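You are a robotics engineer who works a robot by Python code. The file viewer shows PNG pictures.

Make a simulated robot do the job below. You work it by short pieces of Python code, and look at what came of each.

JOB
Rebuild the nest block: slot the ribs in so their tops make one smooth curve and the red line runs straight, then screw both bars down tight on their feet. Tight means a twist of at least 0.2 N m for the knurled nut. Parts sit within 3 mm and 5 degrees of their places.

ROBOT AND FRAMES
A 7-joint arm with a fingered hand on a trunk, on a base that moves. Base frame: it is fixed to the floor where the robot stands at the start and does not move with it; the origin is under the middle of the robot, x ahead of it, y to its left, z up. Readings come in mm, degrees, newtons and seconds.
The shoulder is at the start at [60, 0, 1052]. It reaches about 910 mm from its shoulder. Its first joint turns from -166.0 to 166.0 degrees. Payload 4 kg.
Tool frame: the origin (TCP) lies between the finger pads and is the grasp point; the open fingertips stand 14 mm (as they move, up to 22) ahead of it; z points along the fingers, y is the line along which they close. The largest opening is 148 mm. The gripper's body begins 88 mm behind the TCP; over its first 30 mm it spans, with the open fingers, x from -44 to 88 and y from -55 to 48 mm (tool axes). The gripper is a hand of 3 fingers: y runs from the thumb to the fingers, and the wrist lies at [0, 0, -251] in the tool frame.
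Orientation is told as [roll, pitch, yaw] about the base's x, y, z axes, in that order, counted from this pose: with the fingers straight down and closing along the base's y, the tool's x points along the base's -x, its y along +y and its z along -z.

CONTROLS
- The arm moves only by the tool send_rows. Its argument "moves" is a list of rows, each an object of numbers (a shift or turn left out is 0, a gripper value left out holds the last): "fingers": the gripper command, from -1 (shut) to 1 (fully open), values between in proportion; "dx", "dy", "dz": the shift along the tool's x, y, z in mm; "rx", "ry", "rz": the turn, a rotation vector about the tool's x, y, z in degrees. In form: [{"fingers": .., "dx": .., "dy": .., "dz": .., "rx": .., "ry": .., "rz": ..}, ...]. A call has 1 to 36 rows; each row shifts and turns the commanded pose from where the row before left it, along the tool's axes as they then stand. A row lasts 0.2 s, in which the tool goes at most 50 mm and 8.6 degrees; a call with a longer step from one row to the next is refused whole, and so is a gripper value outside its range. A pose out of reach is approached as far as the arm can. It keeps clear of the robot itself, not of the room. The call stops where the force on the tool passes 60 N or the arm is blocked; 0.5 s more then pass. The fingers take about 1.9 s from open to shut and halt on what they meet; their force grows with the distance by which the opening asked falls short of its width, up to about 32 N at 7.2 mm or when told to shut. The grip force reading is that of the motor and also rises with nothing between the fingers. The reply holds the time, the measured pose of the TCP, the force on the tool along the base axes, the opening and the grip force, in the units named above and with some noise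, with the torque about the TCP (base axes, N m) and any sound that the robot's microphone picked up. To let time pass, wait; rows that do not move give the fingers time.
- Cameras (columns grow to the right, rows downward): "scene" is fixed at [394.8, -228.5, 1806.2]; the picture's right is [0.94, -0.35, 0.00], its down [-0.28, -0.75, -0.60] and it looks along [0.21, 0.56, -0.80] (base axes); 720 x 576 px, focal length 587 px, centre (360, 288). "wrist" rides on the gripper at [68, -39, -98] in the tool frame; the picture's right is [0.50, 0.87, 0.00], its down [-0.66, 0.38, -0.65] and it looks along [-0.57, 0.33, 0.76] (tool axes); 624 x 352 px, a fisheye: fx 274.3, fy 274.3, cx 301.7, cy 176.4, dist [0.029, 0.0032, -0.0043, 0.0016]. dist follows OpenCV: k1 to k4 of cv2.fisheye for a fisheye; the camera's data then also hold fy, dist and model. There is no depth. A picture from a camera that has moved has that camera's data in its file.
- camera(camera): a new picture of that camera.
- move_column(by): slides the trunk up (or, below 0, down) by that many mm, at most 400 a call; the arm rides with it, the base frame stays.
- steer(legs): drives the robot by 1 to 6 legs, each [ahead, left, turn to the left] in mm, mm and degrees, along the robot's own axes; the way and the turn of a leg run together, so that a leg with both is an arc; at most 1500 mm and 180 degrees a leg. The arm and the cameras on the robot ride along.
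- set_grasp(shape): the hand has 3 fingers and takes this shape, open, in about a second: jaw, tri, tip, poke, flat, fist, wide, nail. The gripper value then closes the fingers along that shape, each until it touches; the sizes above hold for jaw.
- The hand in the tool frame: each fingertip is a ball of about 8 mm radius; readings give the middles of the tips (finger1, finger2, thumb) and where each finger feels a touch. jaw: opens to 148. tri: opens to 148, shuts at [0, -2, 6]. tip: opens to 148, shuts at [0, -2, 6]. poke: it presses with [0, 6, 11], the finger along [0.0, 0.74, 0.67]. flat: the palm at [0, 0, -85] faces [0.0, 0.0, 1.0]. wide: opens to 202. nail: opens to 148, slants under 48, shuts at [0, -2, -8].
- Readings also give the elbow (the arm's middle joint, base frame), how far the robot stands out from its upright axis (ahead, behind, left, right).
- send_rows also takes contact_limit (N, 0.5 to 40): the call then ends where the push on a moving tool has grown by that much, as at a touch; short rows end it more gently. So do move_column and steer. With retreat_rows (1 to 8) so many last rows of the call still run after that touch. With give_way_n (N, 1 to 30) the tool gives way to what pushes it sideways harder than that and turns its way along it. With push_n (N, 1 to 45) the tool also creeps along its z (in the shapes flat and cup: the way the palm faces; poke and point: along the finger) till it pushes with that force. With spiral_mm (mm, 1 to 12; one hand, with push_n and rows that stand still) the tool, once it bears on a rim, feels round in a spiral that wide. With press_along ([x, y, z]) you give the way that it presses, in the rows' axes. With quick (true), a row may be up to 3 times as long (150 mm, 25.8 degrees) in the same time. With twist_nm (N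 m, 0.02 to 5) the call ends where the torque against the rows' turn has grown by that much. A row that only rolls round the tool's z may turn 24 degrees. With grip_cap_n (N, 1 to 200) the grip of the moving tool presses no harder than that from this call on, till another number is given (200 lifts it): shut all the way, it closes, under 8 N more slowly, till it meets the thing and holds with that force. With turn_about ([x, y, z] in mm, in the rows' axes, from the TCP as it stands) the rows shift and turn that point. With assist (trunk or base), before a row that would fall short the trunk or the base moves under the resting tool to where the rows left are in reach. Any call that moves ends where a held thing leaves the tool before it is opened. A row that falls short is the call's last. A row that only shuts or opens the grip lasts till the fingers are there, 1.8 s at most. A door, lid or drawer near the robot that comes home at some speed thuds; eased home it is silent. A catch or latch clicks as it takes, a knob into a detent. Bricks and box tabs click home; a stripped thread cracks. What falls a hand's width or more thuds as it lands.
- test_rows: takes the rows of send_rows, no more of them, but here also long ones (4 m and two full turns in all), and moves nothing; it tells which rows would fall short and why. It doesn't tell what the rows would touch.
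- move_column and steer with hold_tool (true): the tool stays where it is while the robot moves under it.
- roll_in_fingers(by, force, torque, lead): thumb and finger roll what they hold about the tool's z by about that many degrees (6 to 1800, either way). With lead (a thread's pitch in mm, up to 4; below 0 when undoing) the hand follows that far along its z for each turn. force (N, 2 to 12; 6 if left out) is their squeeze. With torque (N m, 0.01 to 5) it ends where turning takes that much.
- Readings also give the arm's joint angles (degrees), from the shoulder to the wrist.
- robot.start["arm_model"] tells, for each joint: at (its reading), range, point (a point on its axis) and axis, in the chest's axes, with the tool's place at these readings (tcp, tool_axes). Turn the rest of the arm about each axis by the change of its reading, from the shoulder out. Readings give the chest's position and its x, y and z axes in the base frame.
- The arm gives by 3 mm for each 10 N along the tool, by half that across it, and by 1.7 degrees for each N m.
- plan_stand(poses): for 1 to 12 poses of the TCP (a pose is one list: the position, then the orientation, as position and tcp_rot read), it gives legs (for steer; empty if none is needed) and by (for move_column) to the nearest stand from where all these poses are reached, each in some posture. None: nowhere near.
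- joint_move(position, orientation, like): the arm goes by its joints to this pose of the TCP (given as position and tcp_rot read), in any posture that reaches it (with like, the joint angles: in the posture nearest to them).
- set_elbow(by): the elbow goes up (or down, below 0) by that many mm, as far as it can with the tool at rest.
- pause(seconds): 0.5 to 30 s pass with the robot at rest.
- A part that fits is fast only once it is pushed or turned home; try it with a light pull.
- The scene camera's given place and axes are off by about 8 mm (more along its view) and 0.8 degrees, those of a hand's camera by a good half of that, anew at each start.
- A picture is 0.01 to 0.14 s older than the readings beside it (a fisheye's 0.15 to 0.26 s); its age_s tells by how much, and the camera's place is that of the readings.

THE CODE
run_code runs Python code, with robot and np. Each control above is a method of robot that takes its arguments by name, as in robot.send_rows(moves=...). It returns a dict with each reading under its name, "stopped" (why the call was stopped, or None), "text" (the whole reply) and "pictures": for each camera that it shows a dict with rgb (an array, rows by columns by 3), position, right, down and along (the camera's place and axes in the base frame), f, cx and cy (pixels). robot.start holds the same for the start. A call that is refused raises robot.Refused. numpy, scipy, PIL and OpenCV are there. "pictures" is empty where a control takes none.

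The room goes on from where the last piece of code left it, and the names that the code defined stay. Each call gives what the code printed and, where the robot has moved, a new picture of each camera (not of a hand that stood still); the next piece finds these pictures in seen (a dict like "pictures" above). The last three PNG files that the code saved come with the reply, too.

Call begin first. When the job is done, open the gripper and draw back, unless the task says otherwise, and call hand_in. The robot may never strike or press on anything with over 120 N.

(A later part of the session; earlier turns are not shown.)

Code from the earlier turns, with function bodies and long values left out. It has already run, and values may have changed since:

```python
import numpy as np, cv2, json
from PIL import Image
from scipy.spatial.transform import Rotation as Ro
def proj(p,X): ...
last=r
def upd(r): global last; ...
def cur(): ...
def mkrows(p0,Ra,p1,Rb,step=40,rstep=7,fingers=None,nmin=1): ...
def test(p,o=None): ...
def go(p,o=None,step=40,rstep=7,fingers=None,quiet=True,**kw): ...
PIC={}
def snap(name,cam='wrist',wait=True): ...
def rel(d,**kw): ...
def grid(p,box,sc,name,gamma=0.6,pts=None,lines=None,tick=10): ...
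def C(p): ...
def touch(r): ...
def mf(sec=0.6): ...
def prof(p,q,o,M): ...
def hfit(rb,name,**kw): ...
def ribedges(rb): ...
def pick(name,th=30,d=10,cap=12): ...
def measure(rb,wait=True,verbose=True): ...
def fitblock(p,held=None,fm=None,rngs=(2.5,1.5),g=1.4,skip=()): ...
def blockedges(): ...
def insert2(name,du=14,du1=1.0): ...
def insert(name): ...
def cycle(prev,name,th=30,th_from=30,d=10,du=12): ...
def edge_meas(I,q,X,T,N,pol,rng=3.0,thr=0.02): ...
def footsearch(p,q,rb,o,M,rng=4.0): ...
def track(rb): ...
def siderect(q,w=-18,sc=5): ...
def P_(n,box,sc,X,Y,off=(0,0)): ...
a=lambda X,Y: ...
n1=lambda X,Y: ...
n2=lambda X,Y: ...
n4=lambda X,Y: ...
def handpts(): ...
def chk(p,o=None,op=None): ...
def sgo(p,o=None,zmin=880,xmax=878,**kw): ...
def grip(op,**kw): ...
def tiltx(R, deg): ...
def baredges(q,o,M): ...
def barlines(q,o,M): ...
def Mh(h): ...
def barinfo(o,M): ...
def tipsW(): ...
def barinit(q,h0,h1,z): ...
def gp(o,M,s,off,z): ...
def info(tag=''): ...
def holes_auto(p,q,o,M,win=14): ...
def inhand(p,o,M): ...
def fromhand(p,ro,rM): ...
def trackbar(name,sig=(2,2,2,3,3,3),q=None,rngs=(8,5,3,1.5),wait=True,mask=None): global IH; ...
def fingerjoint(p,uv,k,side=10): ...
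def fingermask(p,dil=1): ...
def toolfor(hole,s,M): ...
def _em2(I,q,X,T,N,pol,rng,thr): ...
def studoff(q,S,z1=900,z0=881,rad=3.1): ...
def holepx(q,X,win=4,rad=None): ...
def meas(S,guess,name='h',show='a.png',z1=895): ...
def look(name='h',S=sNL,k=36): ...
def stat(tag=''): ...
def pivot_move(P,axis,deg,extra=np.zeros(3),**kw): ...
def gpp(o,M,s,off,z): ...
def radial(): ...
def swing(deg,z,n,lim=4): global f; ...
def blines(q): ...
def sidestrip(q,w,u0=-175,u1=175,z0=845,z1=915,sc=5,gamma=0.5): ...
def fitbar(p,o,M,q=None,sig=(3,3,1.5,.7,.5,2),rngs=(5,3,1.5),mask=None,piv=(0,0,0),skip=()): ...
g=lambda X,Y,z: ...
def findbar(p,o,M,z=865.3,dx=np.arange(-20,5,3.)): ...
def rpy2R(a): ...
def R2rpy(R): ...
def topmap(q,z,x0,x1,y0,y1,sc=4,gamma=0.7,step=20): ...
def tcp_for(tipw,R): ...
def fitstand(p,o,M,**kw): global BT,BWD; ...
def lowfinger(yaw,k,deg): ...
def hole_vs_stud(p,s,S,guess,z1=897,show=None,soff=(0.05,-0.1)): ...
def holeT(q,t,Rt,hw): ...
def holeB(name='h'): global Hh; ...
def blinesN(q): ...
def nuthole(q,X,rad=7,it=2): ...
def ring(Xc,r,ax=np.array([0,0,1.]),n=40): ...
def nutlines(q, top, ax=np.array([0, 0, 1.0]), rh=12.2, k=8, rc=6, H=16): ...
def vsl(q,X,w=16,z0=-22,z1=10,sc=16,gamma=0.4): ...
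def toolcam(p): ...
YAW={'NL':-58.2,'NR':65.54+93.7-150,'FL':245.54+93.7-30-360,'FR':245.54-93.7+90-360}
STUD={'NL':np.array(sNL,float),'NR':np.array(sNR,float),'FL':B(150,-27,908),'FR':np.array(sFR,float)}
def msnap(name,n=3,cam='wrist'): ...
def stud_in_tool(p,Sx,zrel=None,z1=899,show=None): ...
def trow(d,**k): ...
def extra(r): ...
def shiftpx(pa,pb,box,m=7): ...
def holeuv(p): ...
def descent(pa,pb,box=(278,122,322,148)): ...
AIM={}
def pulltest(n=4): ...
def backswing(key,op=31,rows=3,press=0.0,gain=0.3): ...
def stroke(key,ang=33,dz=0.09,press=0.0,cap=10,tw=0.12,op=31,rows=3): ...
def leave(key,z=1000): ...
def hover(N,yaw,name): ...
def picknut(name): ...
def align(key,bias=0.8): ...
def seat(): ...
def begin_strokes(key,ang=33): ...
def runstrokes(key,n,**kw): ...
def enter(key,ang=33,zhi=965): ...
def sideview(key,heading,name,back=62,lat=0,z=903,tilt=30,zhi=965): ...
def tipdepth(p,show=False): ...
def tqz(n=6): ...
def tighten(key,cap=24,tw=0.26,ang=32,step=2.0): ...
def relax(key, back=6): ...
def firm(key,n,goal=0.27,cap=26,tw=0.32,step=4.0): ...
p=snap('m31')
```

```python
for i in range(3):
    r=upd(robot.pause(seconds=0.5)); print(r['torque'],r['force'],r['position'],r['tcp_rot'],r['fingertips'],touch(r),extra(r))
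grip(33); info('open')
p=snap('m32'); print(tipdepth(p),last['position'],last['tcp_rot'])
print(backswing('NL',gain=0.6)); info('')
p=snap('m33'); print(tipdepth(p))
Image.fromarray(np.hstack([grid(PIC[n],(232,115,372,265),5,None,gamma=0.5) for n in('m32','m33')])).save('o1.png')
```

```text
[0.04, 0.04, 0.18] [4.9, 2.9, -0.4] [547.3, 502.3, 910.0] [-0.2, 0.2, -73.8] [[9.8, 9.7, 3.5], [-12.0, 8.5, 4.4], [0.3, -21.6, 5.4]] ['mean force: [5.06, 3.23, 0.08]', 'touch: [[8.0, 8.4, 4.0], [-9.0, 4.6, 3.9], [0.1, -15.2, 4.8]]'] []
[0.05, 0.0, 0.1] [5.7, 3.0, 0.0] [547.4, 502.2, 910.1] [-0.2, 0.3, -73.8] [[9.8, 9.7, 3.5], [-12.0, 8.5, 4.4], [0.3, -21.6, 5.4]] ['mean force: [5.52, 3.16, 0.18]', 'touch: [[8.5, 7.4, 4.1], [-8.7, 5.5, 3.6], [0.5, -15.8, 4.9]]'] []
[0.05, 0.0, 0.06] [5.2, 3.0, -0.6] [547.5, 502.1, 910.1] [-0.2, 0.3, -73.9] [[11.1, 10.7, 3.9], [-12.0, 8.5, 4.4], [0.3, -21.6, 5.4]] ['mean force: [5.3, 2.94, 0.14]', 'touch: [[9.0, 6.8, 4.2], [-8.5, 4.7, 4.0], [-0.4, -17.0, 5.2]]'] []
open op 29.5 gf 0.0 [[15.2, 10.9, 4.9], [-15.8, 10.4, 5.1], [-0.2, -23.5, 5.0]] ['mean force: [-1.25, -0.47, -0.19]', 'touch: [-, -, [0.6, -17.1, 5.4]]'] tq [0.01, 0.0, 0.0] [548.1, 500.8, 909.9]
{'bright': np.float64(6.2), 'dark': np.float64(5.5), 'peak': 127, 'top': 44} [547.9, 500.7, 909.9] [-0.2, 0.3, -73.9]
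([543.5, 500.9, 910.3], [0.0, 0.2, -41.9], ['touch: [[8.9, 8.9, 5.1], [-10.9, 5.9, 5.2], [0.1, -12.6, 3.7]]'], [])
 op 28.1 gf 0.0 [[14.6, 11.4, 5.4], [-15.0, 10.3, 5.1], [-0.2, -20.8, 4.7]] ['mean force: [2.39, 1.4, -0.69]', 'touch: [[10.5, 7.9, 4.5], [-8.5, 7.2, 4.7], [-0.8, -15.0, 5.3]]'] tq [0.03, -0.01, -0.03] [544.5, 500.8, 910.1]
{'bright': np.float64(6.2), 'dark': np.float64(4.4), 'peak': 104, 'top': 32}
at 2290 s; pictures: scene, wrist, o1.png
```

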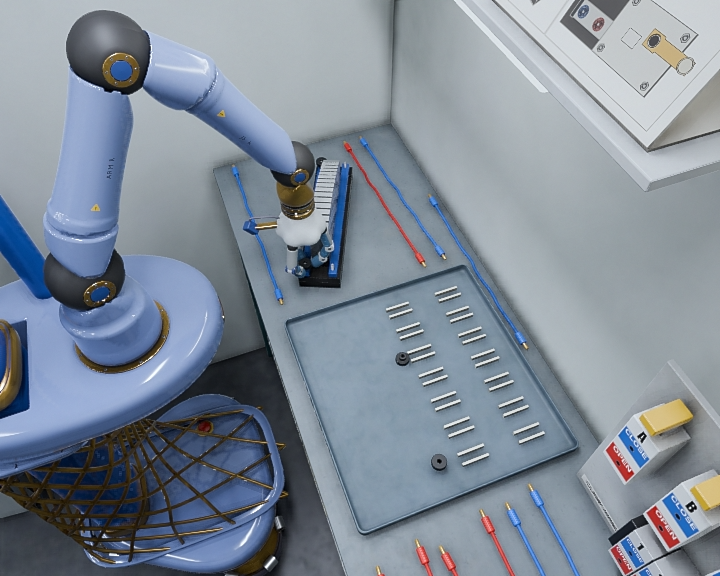

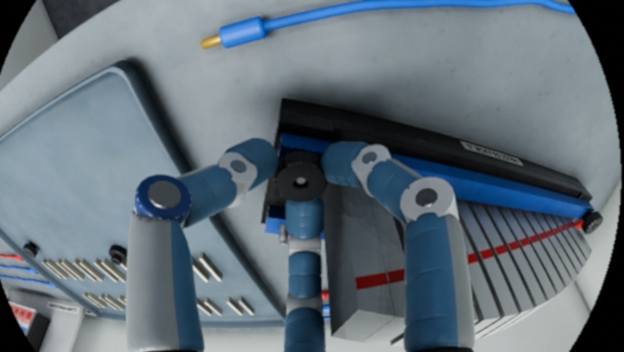

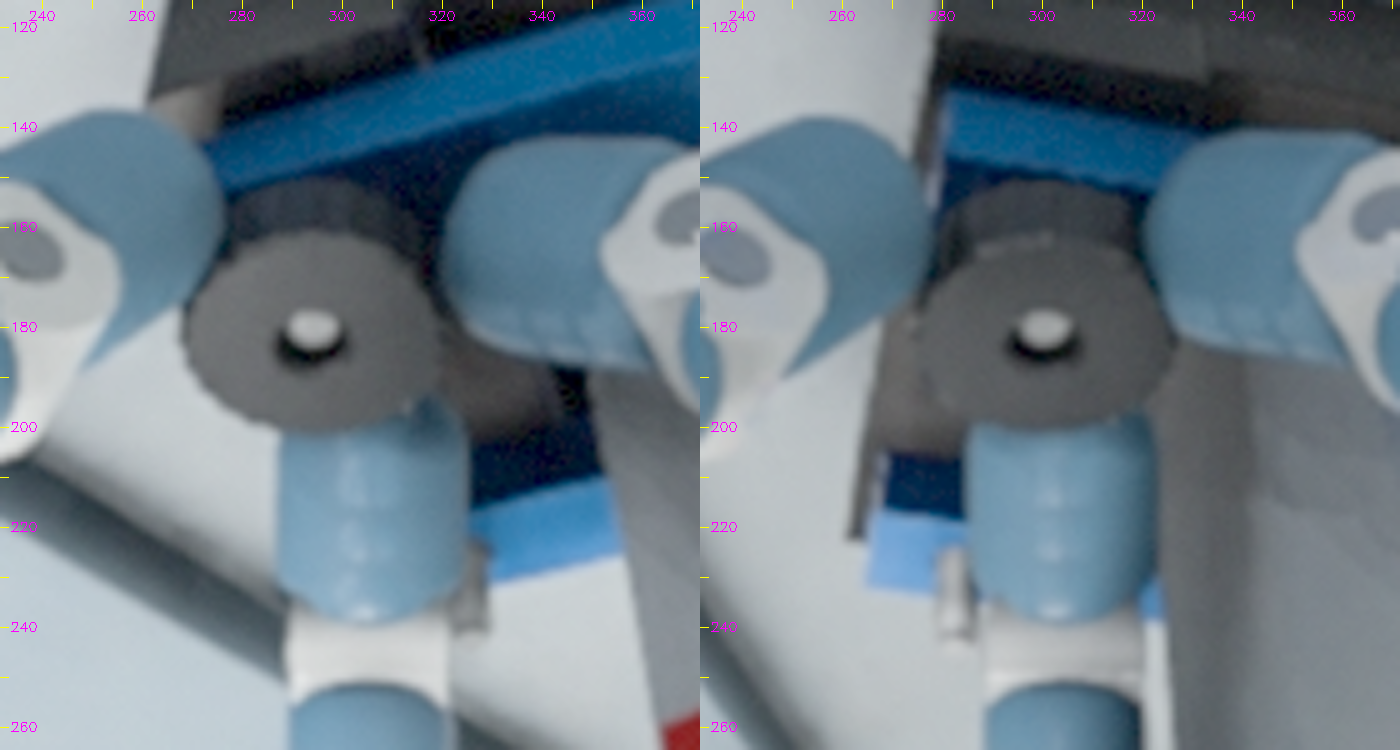

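```python
grip(44); info('wide'); grip(32); info('32')
A=AIM['NL']; e=A['p']-cur()[0]; print(e); rel(np.clip(e*0.7,-2,2))
r1=upd(robot.send_rows(moves=[dict(fingers=-1)],grip_cap_n=18)); info('closed'); y0=cur()[1]
for i in range(4):
    r2=upd(robot.send_rows(moves=[dict(rz=1.5)]*4,twist_nm=0.25))
    d=np.degrees(Ro.from_matrix(y0.T@rpy2R(r2['tcp_rot'])).as_rotvec()[2])
    print(round(d,1),r2['torque'],r2['force'],r2['position'],r2['gripper_force'],r2['fingertips'],touch(r2),extra(r2))
    if r2['stopped'] or r2['torque'][2]>0.25: break
print([upd(robot.pause(seconds=0.5))['torque'][2] for _ in range(4)],last['fingertips'])
p=snap('m34'); print(tipdepth(p)); grid(p,(232,115,372,265),5,'o1.png',gamma=0.5)
```

```text
wide op 44.5 gf 0.0 [[25.9, 14.5, 5.6], [-25.8, 15.1, 6.2], [0.0, -30.1, 5.6]] ['mean force: [0.23, 0.15, 0.08]'] tq [-0.01, 0.0, 0.02] [544.6, 501.1, 910.2]
32 op 31.7 gf 0.1 [[21.0, 11.8, 6.6], [-21.2, 12.2, 5.8], [0.1, -23.5, 6.3]] ['mean force: [-0.3, 0.08, 0.0]'] tq [0.0, -0.04, -0.02] [544.6, 501.0, 910.2]
[-1.4 -0.4  0.4]
closed op 20.6 gf 12.2 [[15.6, 8.5, 5.7], [-15.6, 9.0, 6.5], [0.3, -17.3, 4.8]] ['mean force: [0.11, 0.42, 0.1]', 'touch: [[10.3, 5.9, 5.6], [-11.5, 7.0, 6.3], [-0.7, -13.3, 5.0]]'] tq [0.0, 0.01, 0.02] [542.4, 500.9, 910.0]
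5.8 [-0.01, 0.02, 0.08] [2.4, -1.4, -2.1] [542.5, 500.4, 910.1] 18.2 [[14.5, 8.8, 6.5], [-14.7, 10.6, 5.4], [0.5, -17.2, 4.7]] ['touch: [[10.4, 6.6, 5.9], [-10.9, 6.2, 6.2], [-0.3, -12.1, 5.0]]'] []
11.5 [0.05, 0.02, 0.26] [-0.6, -0.3, -0.1] [542.8, 500.5, 910.0] 18.4 [[16.1, 8.1, 6.5], [-14.4, 9.9, 4.8], [-1.0, -18.2, 5.4]] ['touch: [[11.9, 5.4, 6.1], [-11.0, 6.7, 5.7], [0.7, -12.7, 4.7]]'] []
[0.21, 0.24, 0.27, 0.31] [[14.8, 7.8, 5.9], [-14.9, 10.5, 5.6], [-1.0, -18.2, 5.4]]
{'bright': np.float64(6.0), 'dark': np.float64(5.4), 'peak': 103, 'top': 30}
at 2303 s; pictures: scene, wrist, o1.png
```

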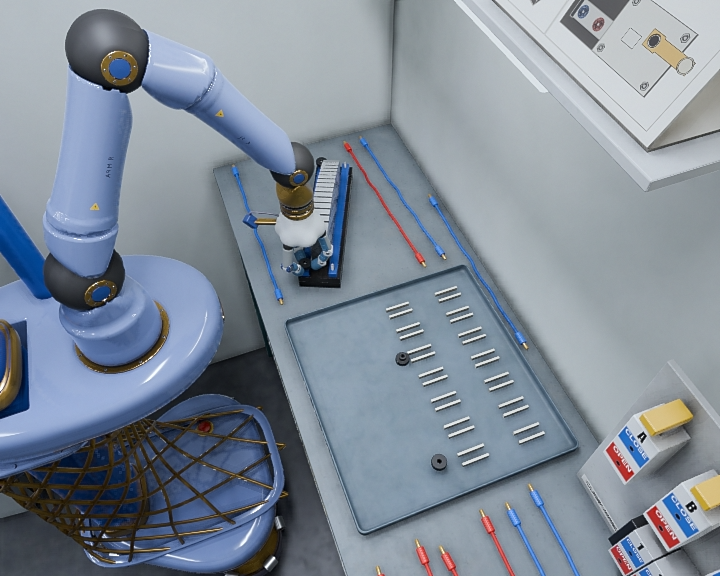

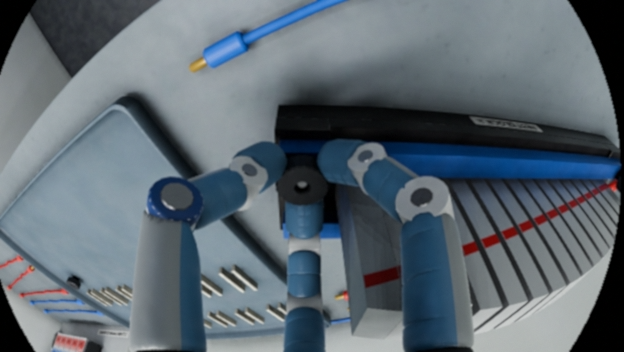

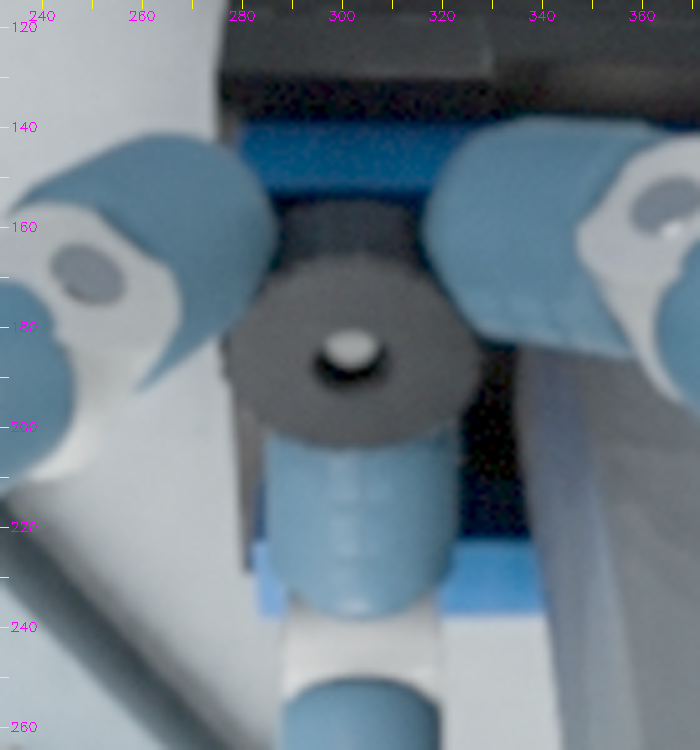

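```python
def leave(key,z=1000):
    grip(42); upd(robot.pause(seconds=0.6)); grip(35); t,Rc=cur()
    r=go(t,[0,0,YAW[key]],contact_limit=3)
    r=go([t[0],t[1],t[2]+25],[0,0,YAW[key]],step=10,contact_limit=3); 
    if r['stopped']: raise Exception('touch')
    go([t[0],t[1],z],[0,0,YAW[key]],step=25)
leave('NL')
sgo([590,250,1000],[0,0,-90],zmin=975)
print(test([628.5,52.5,930],[0,0,-90]))
hover((628.5,52.8),-90,'k3')
```

```text
every row is in reach
fingertips at the last pose, as now bent (base frame): [[641.0, 75.0, 926.0], [640.0, 31.0, 926.0], [601.0, 53.0, 926.0]]
go [628.5  52.8 893. ] err [-1.3  1.1  3.3] 0.22
nut off [1.39 1.65] [627.1  53.9 896. ]
nut off [0.27 0.03] [629.9  54.3 897.8]
at 2316 s; pictures: scene, wrist, o2.png
```

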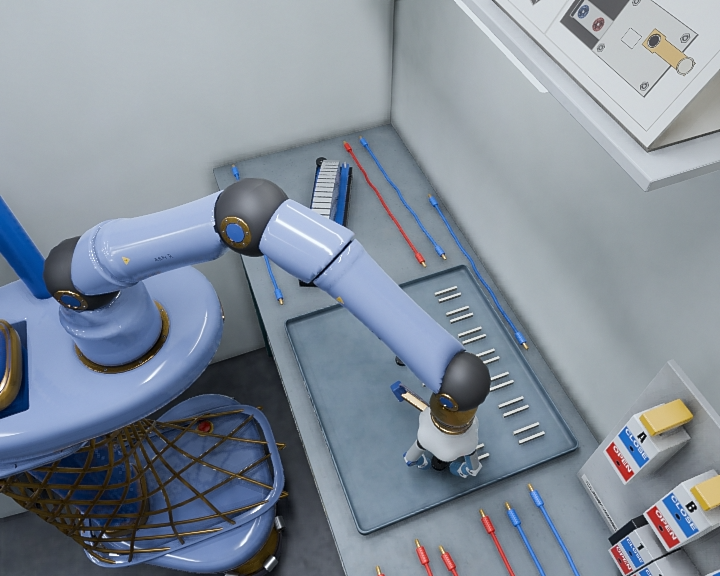

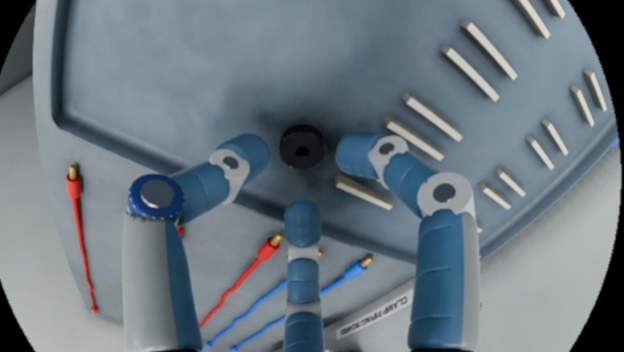

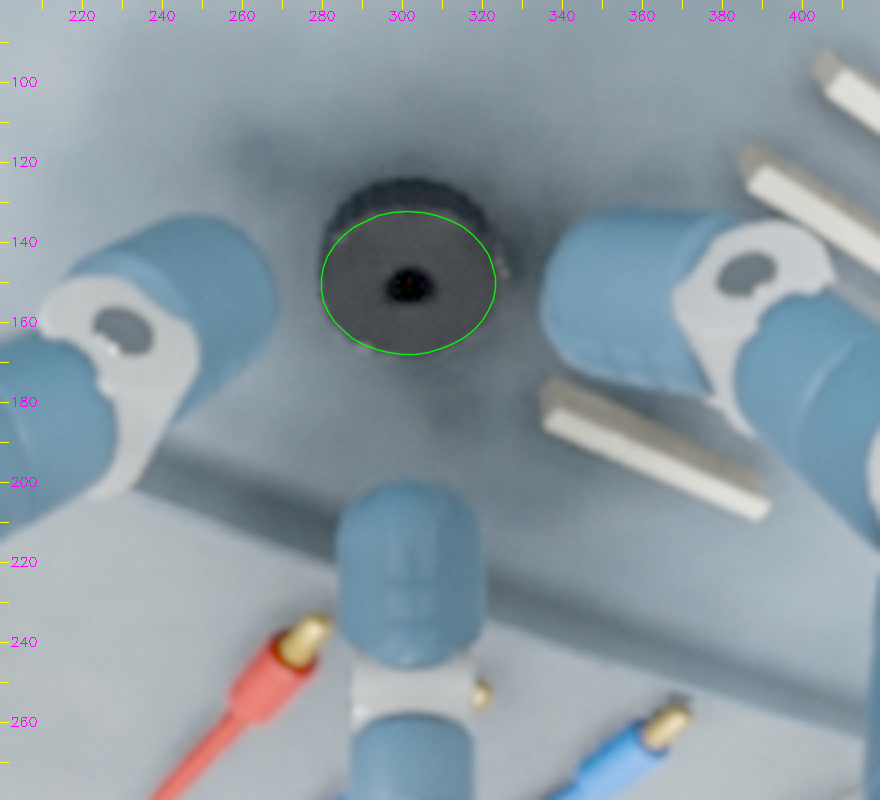

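```python
go([629.6,54.0,892],[0,0,-90],step=6)
ok=picknut('k4')
if ok and 19<last['opening']<26:
    key='NR'; S_=STUD[key]; Rs=rpy2R([0,0,YAW[key]])
    sgo([600,250,1005],[0,0,-40],zmin=890)
    sgo([S_[0],S_[1],1005],Rs,zmin=982); print(last['joint angles'])
    p=snap('m0'); q=C(p)
    grid(p,(150,20,450,260),4,'o2.png',gamma=0.6,pts=proj(q,np.array([STUD['NL'],STUD['NR']])))
```

```text
True [630.1, 53.5, 868.7] [0.7, 1.3, 3.0] ['touch: [[21.7, 12.4, 14.5], -, -]']
held op 21.3 gf 10.1 [[15.3, 9.3, 6.3], [-15.3, 8.8, 5.1], [0.1, -18.0, 6.1]] ['mean force: [0.0, 0.23, -0.29]', 'touch: [[11.1, 7.4, 6.6], [-10.6, 5.5, 4.1], [0.0, -13.2, 6.4]]'] tq [-0.03, -0.02, -0.03] [629.9, 52.2, 870.6]
lift op 21.4 gf 18.1 [[15.5, 9.3, 5.2], [-15.3, 7.7, 4.9], [-0.8, -17.9, 5.1]] ['mean force: [-0.15, 0.21, 0.09]', 'touch: [[11.3, 5.9, 5.4], [-11.1, 5.9, 4.5], [0.4, -13.0, 5.6]]'] tq [-0.01, -0.01, -0.05] [629.7, 53.2, 920.6]
[array([-0.25,  0.51,  0.  ]), array([-0.41,  0.45,  0.  ])]
go [ 600.  250. 1005.] err [0.  0.6 2.7] 0.35
go [ 591.01  478.73 1005.  ] err [-0.11  3.07 -0.3 ] 0.28
[-8.5, 15.4, -2.0, 113.3, 0.7, 51.2, -93.6]
at 2331 s; pictures: scene, wrist, o1.png, o2.png
```

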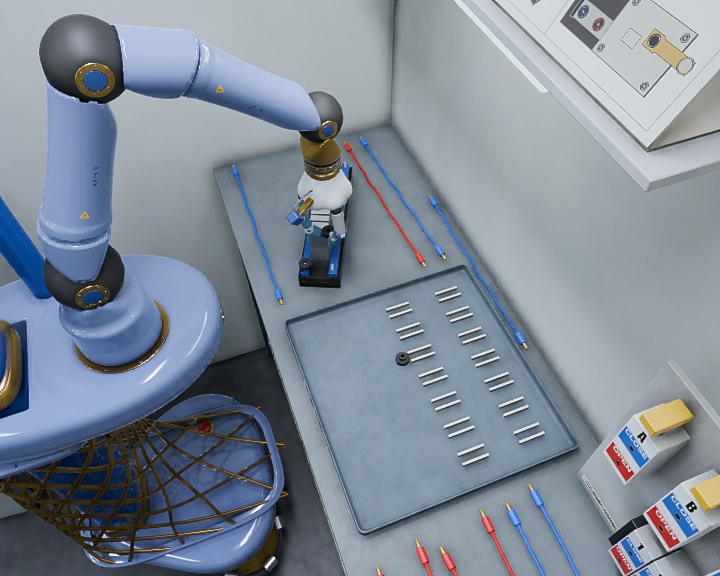

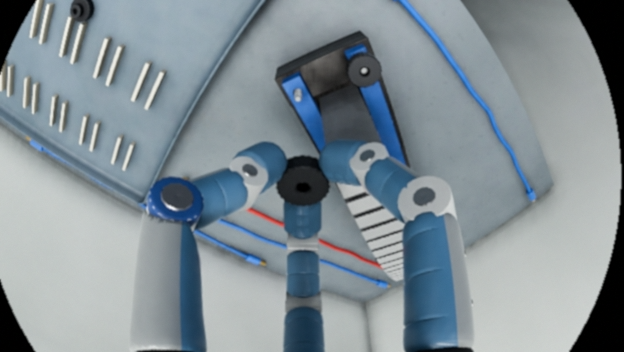

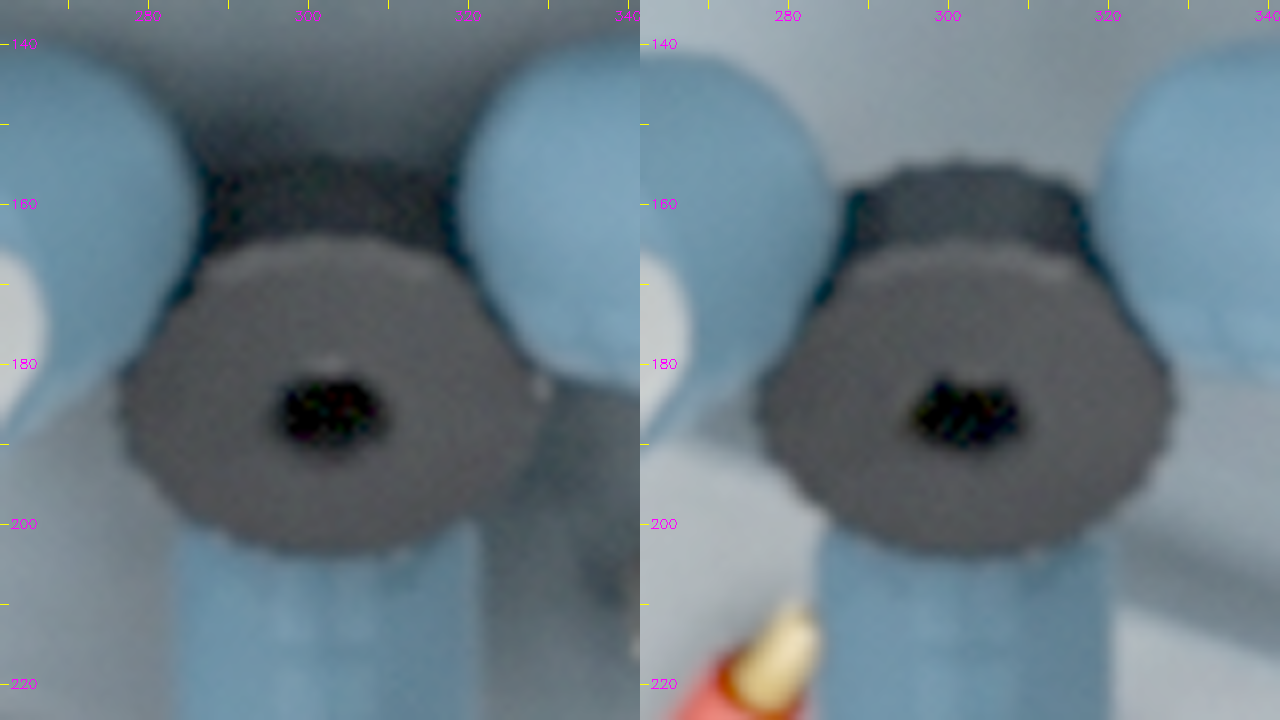

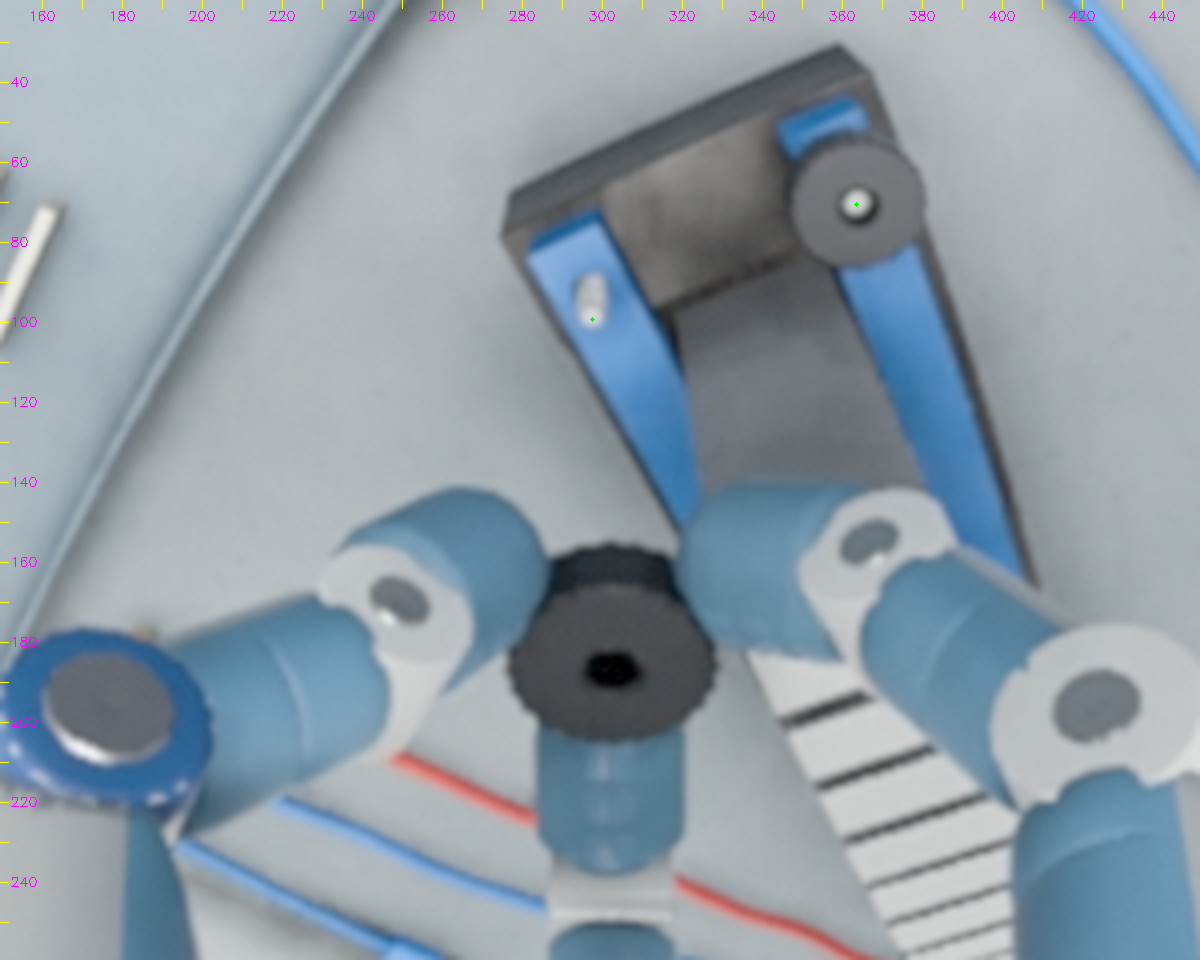

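```python
def seat():
    r=upd(robot.send_rows(moves=[dict(dz=1.2)]*18,contact_limit=2)); print(r['stopped'] is not None,r['position'],r['force'])
    if r['position'][2]>917:
        r=upd(robot.send_rows(moves=[dict(dz=1.2)]*10,contact_limit=3.5)); print(r['stopped'] is not None,r['position'],r['force'])
    if r['position'][2]>917:
        r=upd(robot.send_rows(moves=[{}]*3,push_n=6,spiral_mm=2.2)); print(r['position'],r['tcp_rot'],extra(r))
    f=stat('seated')
    p=snap('se'); print(nuthole(toolcam(p),(0,0,0))); grid(p,(200,80,420,280),4,'o2.png',gamma=0.5)
if align('NR'): seat()
```

```text
go [591.01 478.73 960.  ] err [-1.31 -2.73 -0.2 ] 0.26
stud off [1.46 0.71] [591.3, 478.0, 930.3] 2.69
stud off [1.34 0.61] [591.4, 478.1, 930.0] 2.88
stud off [ 0.19 -0.06] [592.9, 479.4, 930.7] 3.58
True [593.8, 479.1, 921.3] [-0.1, -0.3, 0.3]
True [592.8, 478.5, 913.6] [0.2, 0.3, 2.4]
seated F [-1.63  0.42  1.22] tq [0.01, -0.02, -0.01] [592.9, 478.4, 913.7] gf 18.2
[-0.46  1.38  0.  ]
at 2344 s; pictures: scene, wrist, o1.png, o2.png
```

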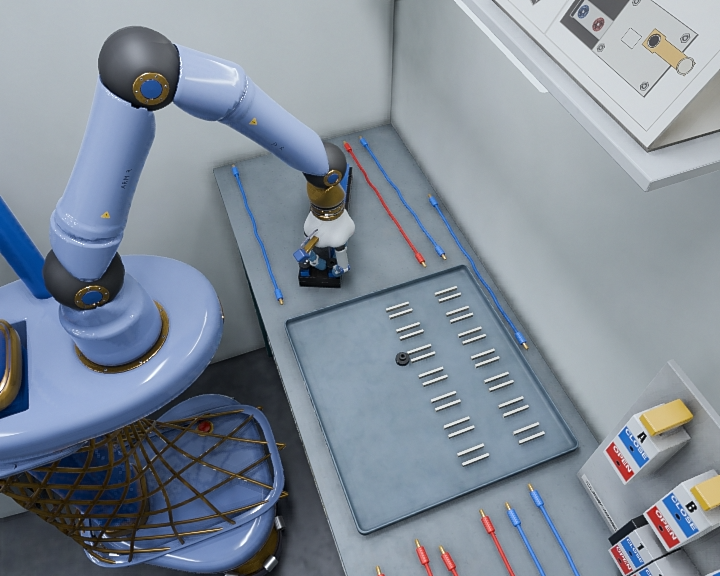

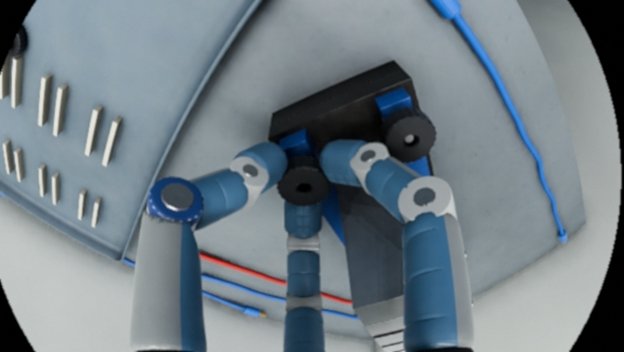

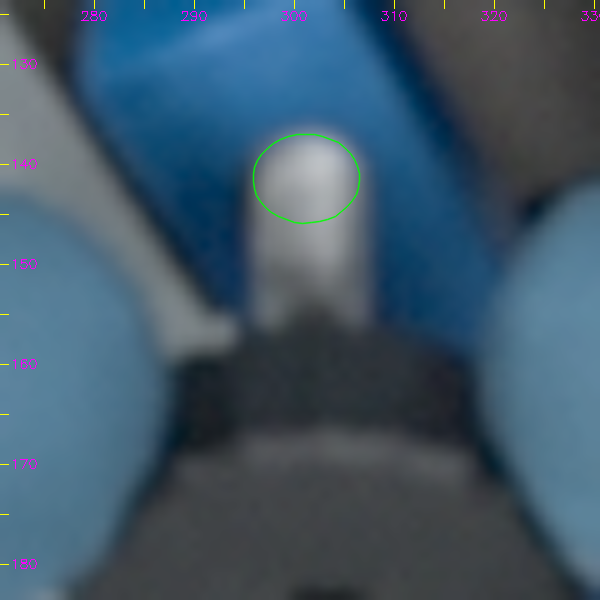

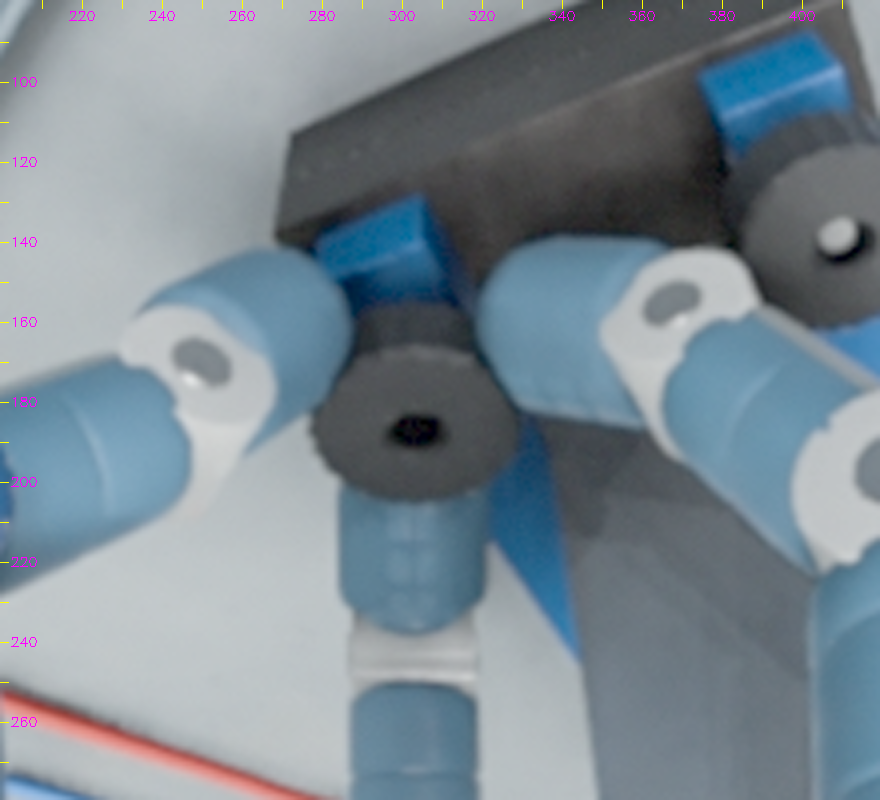

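```python
def begin_strokes(key,ang=33):
    f=mf(0.6); rel(np.clip(f*0.3,-1.2,1.2)); grip(40); grip(32); info('open')
    t,Rc=cur(); y=R2rpy(Rc)[2]; dy=((YAW[key]-ang/2-1-y+180)%360)-180
    r=upd(robot.send_rows(moves=[dict(rz=-dy/4)]*4,contact_limit=2)); print(r['stopped'],r['position'],r['tcp_rot'],touch(r))
    if r['stopped'] or touch(r): return False
    r=upd(robot.send_rows(moves=[dict(rz=-(ang+1)/6)]*6,contact_limit=2)); print(r['stopped'],r['position'],r['tcp_rot'],touch(r))
    if r['stopped'] or touch(r): return False
    p=snap('ref'+key); h=nuthole(toolcam(p),(-1,1,0)); print('hole',h,last['position'])
    return True
if begin_strokes('NR'):
    AIM['NR']=dict(p=np.array([592.4,478.5,913.9]),R=rpy2R([0,0,YAW['NR']+16.5]),turn=0.,zmin=911.0)
    o=runstrokes('NR',6,press=0.3)
    if not o['stop']:
        pulltest(); grip(31)
    p=snap('m40')
    Image.fromarray(np.hstack([grid(PIC[n],(232,115,372,265),5,None,gamma=0.5) for n in('refNR','m40')])).save('o1.png')
```

```text
open op 32.6 gf 0.0 [[21.4, 12.0, 6.3], [-20.5, 11.7, 6.1], [-0.2, -24.2, 6.3]] ['mean force: [0.11, 0.07, -0.04]'] tq [0.02, 0.01, 0.0] [592.5, 477.7, 913.3]
None [592.1, 476.8, 912.3] [0.1, -0.1, -8.1] []
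None [591.2, 478.9, 912.6] [0.1, 0.0, 25.7] []
hole [-2.02  0.92  0.  ] [591.1, 479.1, 912.5]
0 32.9 op 22.4 F [-2.7, 0.0, -0.2] tq 0.0 [592.9, 479.8, 912.3]   
1 32.9 op 22.1 F [1.1, -0.3, 0.3] tq 0.02 [592.7, 478.1, 914.4]   
2 33.1 op 22.2 F [2.1, -1.3, 0.3] tq 0.05 [592.6, 477.7, 912.8]   
3 33.0 op 21.2 F [1.0, -0.1, -1.0] tq 0.0 [592.6, 477.8, 913.1]   
4 33.2 op 22.4 F [-0.1, -0.8, 0.2] tq 0.04 [592.6, 477.4, 912.6]   
5 33.2 op 22.8 F [0.7, -0.2, -0.2] tq 0.02 [593.2, 477.6, 914.2]   
turned 198 wall 46
pull [(0.17, 911.9), (-0.09, 912.0), (-0.25, 912.0), (-3.34, 913.3)] [593.3, 478.4, 912.9] [-0.4, -0.6, 1.0]
at 2384 s; pictures: scene, wrist, o1.png
```

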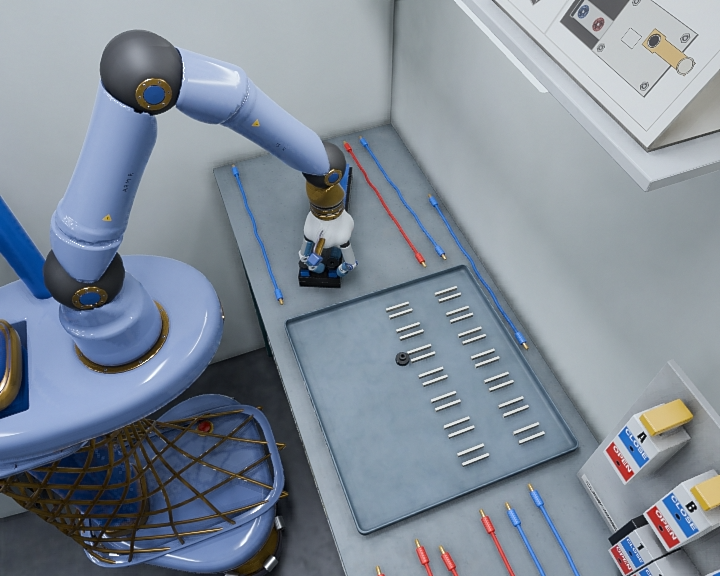

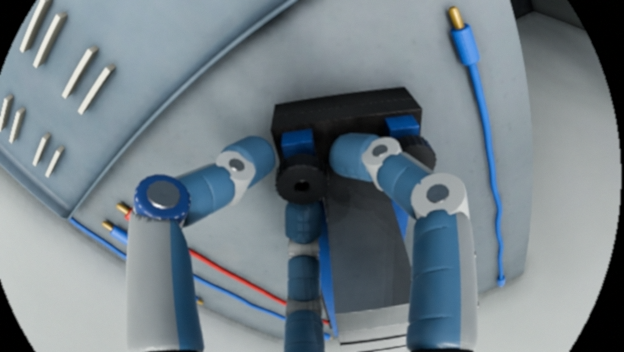

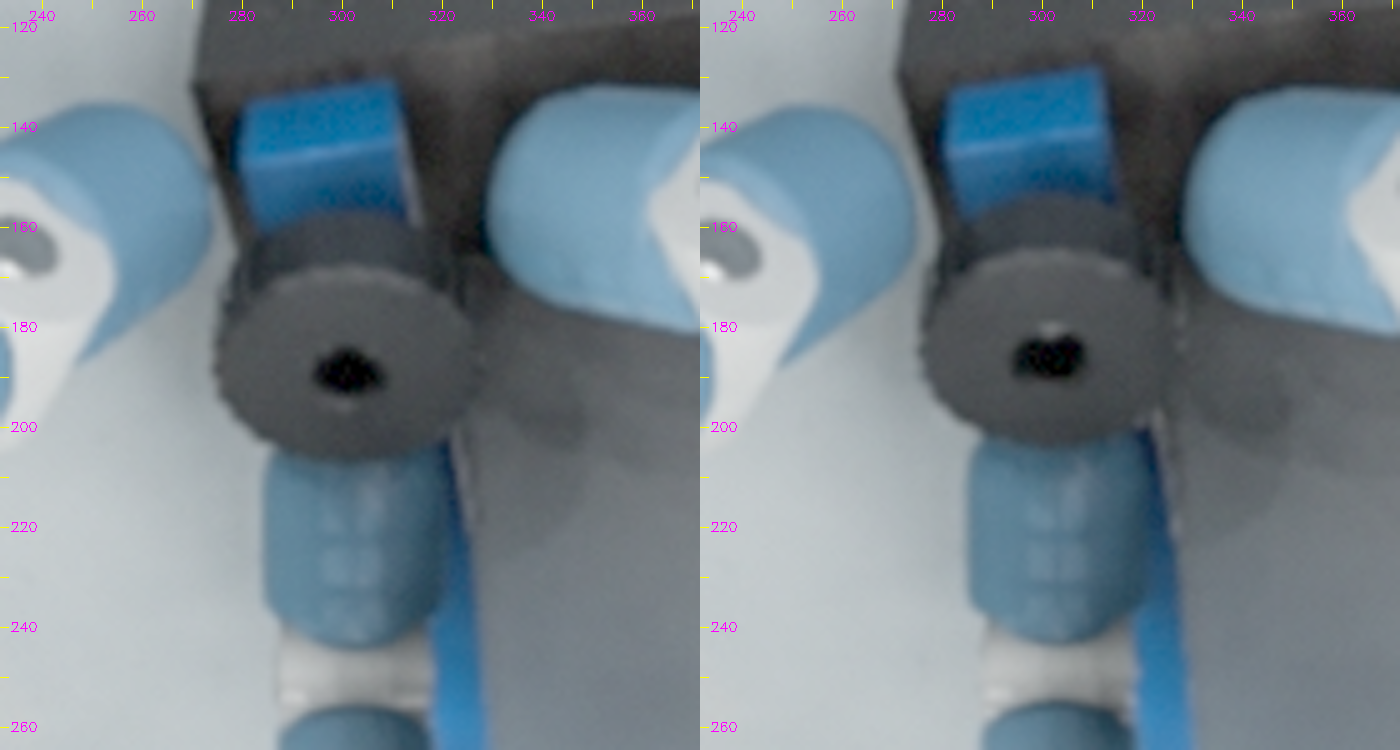

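```python
AIM['NR']['p'][:2]=[592.6,478.2]
o=runstrokes('NR',18)
p=snap('m41'); print(tipdepth(p))
```

```text
0 32.8 op 23.0 F [3.2, -1.4, 0.0] tq 0.01 [592.9, 479.5, 913.1]   
1 32.9 op 21.9 F [0.0, -0.1, 0.1] tq 0.04 [590.4, 478.5, 912.8]   
2 33.0 op 23.1 F [2.2, -1.3, 0.9] tq 0.01 [592.2, 477.9, 913.1]   
3 33.1 op 21.8 F [-0.9, -2.8, -0.4] tq 0.02 [592.4, 478.2, 913.1]   
4 32.8 op 22.6 F [0.3, 0.6, 0.2] tq 0.01 [592.1, 478.2, 914.6]   
5 33.3 op 22.3 F [1.1, 1.1, 0.1] tq 0.03 [592.5, 479.1, 911.9]   
6 32.8 op 21.9 F [2.5, 1.9, -1.5] tq 0.04 [591.3, 476.8, 912.6]   
7 32.9 op 21.4 F [-1.4, -1.7, 0.0] tq 0.01 [592.6, 477.9, 914.2]   
8 32.7 op 21.5 F [1.8, -1.2, -0.6] tq 0.03 [593.9, 479.1, 912.0]   
9 32.8 op 21.4 F [1.1, 0.6, 0.0] tq 0.01 [592.9, 478.5, 912.7]   
10 33.2 op 20.9 F [0.0, 2.1, 0.4] tq 0.03 [591.2, 478.0, 911.6]   
11 32.9 op 20.0 F [0.6, 0.4, -0.7] tq 0.01 [593.3, 476.5, 911.8]   
12 33.1 op 22.1 F [0.0, -0.7, -0.3] tq 0.01 [594.5, 478.8, 912.0]   
13 33.0 op 19.7 F [2.1, -0.7, 0.0] tq 0.06 [592.8, 478.1, 912.9]   
14 33.1 op 20.0 F [2.7, -1.6, -2.8] tq 0.02 [592.8, 479.0, 911.3]   
15 32.9 op 21.3 F [0.4, -0.1, -0.2] tq 0.05 [592.6, 478.9, 913.0]   
16 33.0 op 20.5 F [0.1, -1.1, 0.4] tq 0.03 [593.0, 479.7, 913.8]   
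17 33.3 op 22.5 F [1.9, 0.6, 0.3] tq 0.03 [592.3, 478.5, 912.1]   
turned 792 wall 147
{'bright': np.float64(4.0), 'dark': np.float64(6.9), 'peak': 52, 'top': 22}
at 2468 s; pictures: scene, wrist
```

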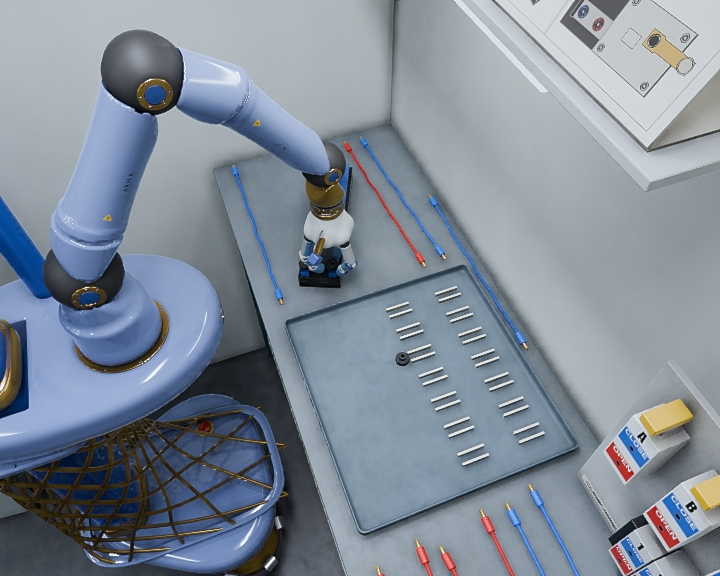

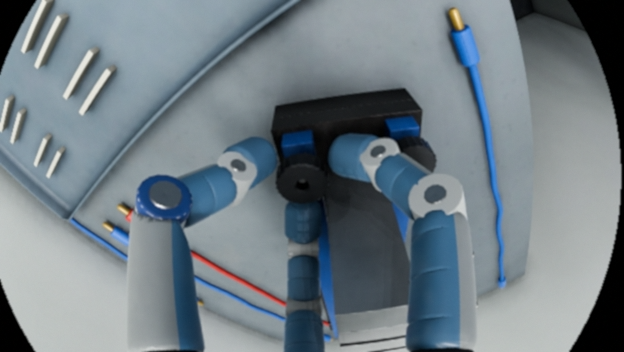

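```python
if not o['stop'] and last['gripper_force']<3:
    o=runstrokes('NR',18)
p=snap('m42'); print(tipdepth(p))
Image.fromarray(np.hstack([grid(PIC[n],(232,115,372,265),5,None,gamma=0.5) for n in('m41','m42')])).save('o1.png')
```

```text
0 32.7 op 21.7 F [0.5, 0.6, 0.1] tq -0.01 [592.7, 478.4, 911.6]   
1 33.1 op 18.7 F [1.6, -1.3, -1.0] tq -0.01 [592.2, 478.4, 912.1]   
2 33.1 op 22.7 F [2.2, -1.3, 0.5] tq 0.04 [592.3, 478.3, 912.3]   
3 33.2 op 21.7 F [1.6, 2.1, -1.0] tq 0.01 [593.8, 477.2, 913.3]   
4 33.3 op 21.2 F [0.1, -0.7, 0.2] tq 0.04 [591.2, 477.5, 910.6]   
5 33.1 op 21.0 F [1.2, -0.1, -2.4] tq 0.03 [593.0, 478.8, 911.6]   
6 33.1 op 21.2 F [2.6, 0.5, 0.4] tq 0.03 [592.2, 477.6, 912.9]   
7 33.4 op 20.0 F [2.0, -1.0, 0.5] tq 0.03 [590.9, 478.2, 910.6]   
8 33.2 op 22.0 F [2.0, -0.5, 0.5] tq 0.04 [592.9, 477.0, 911.4]   
9 33.1 op 20.3 F [-1.6, -3.4, -1.0] tq 0.03 [592.8, 477.0, 910.5]   
10 33.0 op 22.0 F [0.5, 1.5, -0.6] tq -0.01 [593.2, 478.5, 911.6]   
11 33.2 op 23.6 F [2.9, -0.5, -0.1] tq 0.04 [593.0, 480.3, 910.1]   
12 32.9 op 22.7 F [-0.8, 0.3, -0.5] tq 0.01 [592.6, 478.4, 911.2]   
13 32.9 op 21.3 F [-0.5, -0.9, 1.6] tq -0.01 [591.8, 478.3, 911.0]   
14 32.8 op 20.0 F [1.5, -0.2, -0.1] tq 0.05 [591.5, 479.1, 910.6]   
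15 33.2 op 19.7 F [-1.9, -1.3, 0.2] tq 0.02 [595.4, 477.6, 910.9]   
16 32.9 op 23.1 F [0.4, 0.1, 0.1] tq 0.03 [592.6, 478.1, 910.6]   
17 33.0 op 23.0 F [2.3, 0.5, -0.1] tq 0.05 [592.2, 478.2, 912.2]   
turned 1387 wall 144
{'bright': np.float64(5.5), 'dark': np.float64(5.1), 'peak': 64, 'top': 21}
at 2549 s; pictures: scene, wrist, o1.png
```

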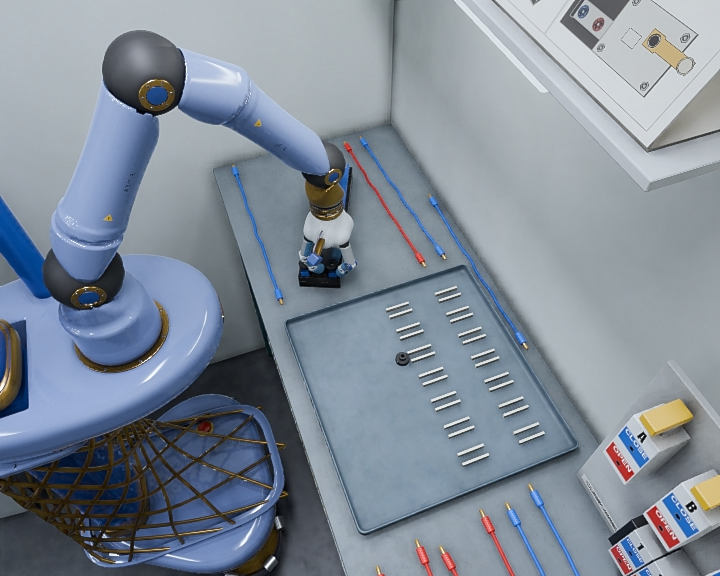

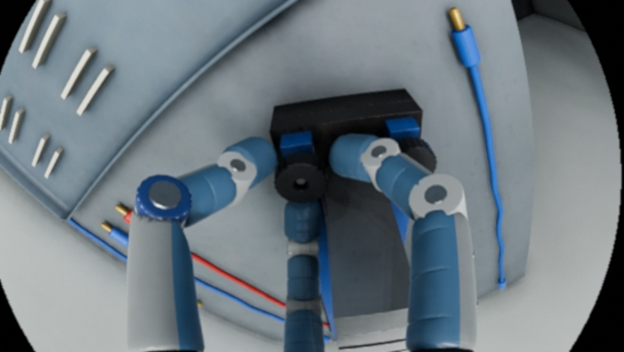

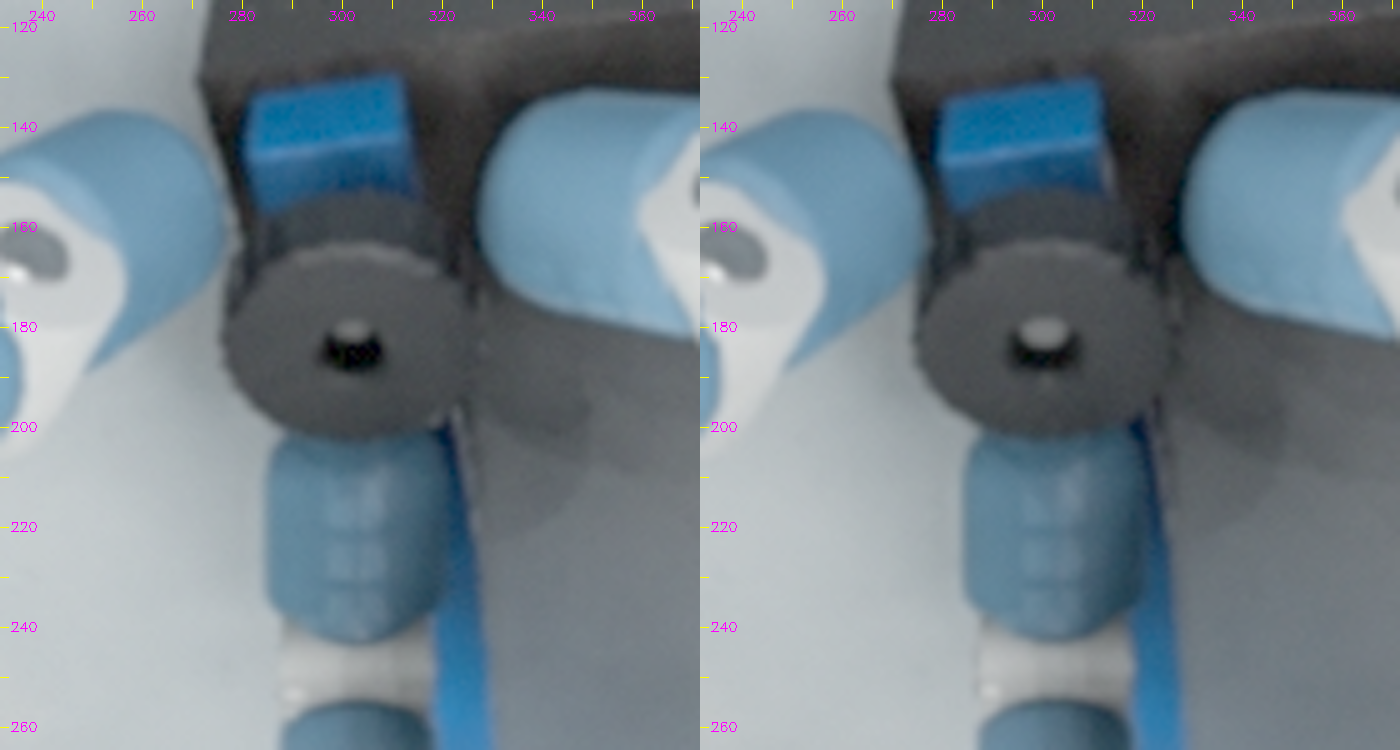

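```python
leave('NR')
sgo([620,300,1000],[0,0,-40],zmin=975)
Rp=rpy2R([0,0,-90]); grip(40)
sgo([640,258,930],Rp,zmin=900); go([640,258,895],Rp,step=12)
p=snap('f0'); tc=toolcam(p); t,Rc=cur(); zt=t[2]-869
h=nuthole(tc,(0,11,zt),rad=5,it=4); print('collar hole, tool',h,'world',t+Rc@h,t)
grid(p,(200,80,420,280),4,'o2.png',gamma=0.5,lines=[proj(tc,ring(h,6.25)),proj(tc,ring(h+[0,0,6],12.2)),proj(tc,ring(h+[0,0,15],12.2))])
Image.fromarray(topmap(C(p),863,610,700,215,300,sc=8,gamma=0.6,step=10)).save('o1.png')
def gaptilt(yaw,t): return rpy2R([0,0,yaw])@Ro.from_rotvec([np.radians(t),0,0]).as_matrix()
Rt75=gaptilt(15,75); print('z axis',Rt75[:,2],'y axis',Rt75[:,1])
rows=mkrows(t,Rc,np.array([600,110,905.]),rpy2R([0,0,15]),step=60,rstep=15)+mkrows(np.array([600,110,905.]),rpy2R([0,0,15]),np.array([600,110,878.]),Rt75,step=60,rstep=10)
print(robot.test_rows(moves=rows)['text'])
```

```text
go [591.1 480.1 909.7] err [ 1.5 -2.8  0.6] 0.19
go [ 620.  300. 1000.] err [1.7 2.1 4. ] 0.42
go [640. 258. 930.] err [-1.6 -2.6 -2. ] 0.37
collar hole, tool [-2.87 12.37 26.3 ] world [652.03 255.46 869.01] [639.6 258.2 895.3]
z axis [ 0.25 -0.93 -0.26] y axis [-0.07  0.25 -0.97]
every row is in reach
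fingertips at the last pose, as now bent (base frame): [[577.0, 103.0, 862.0], [623.0, 115.0, 862.0], [603.0, 99.0, 903.0]]
at 2562 s; pictures: scene, wrist, o2.png, o1.png
```

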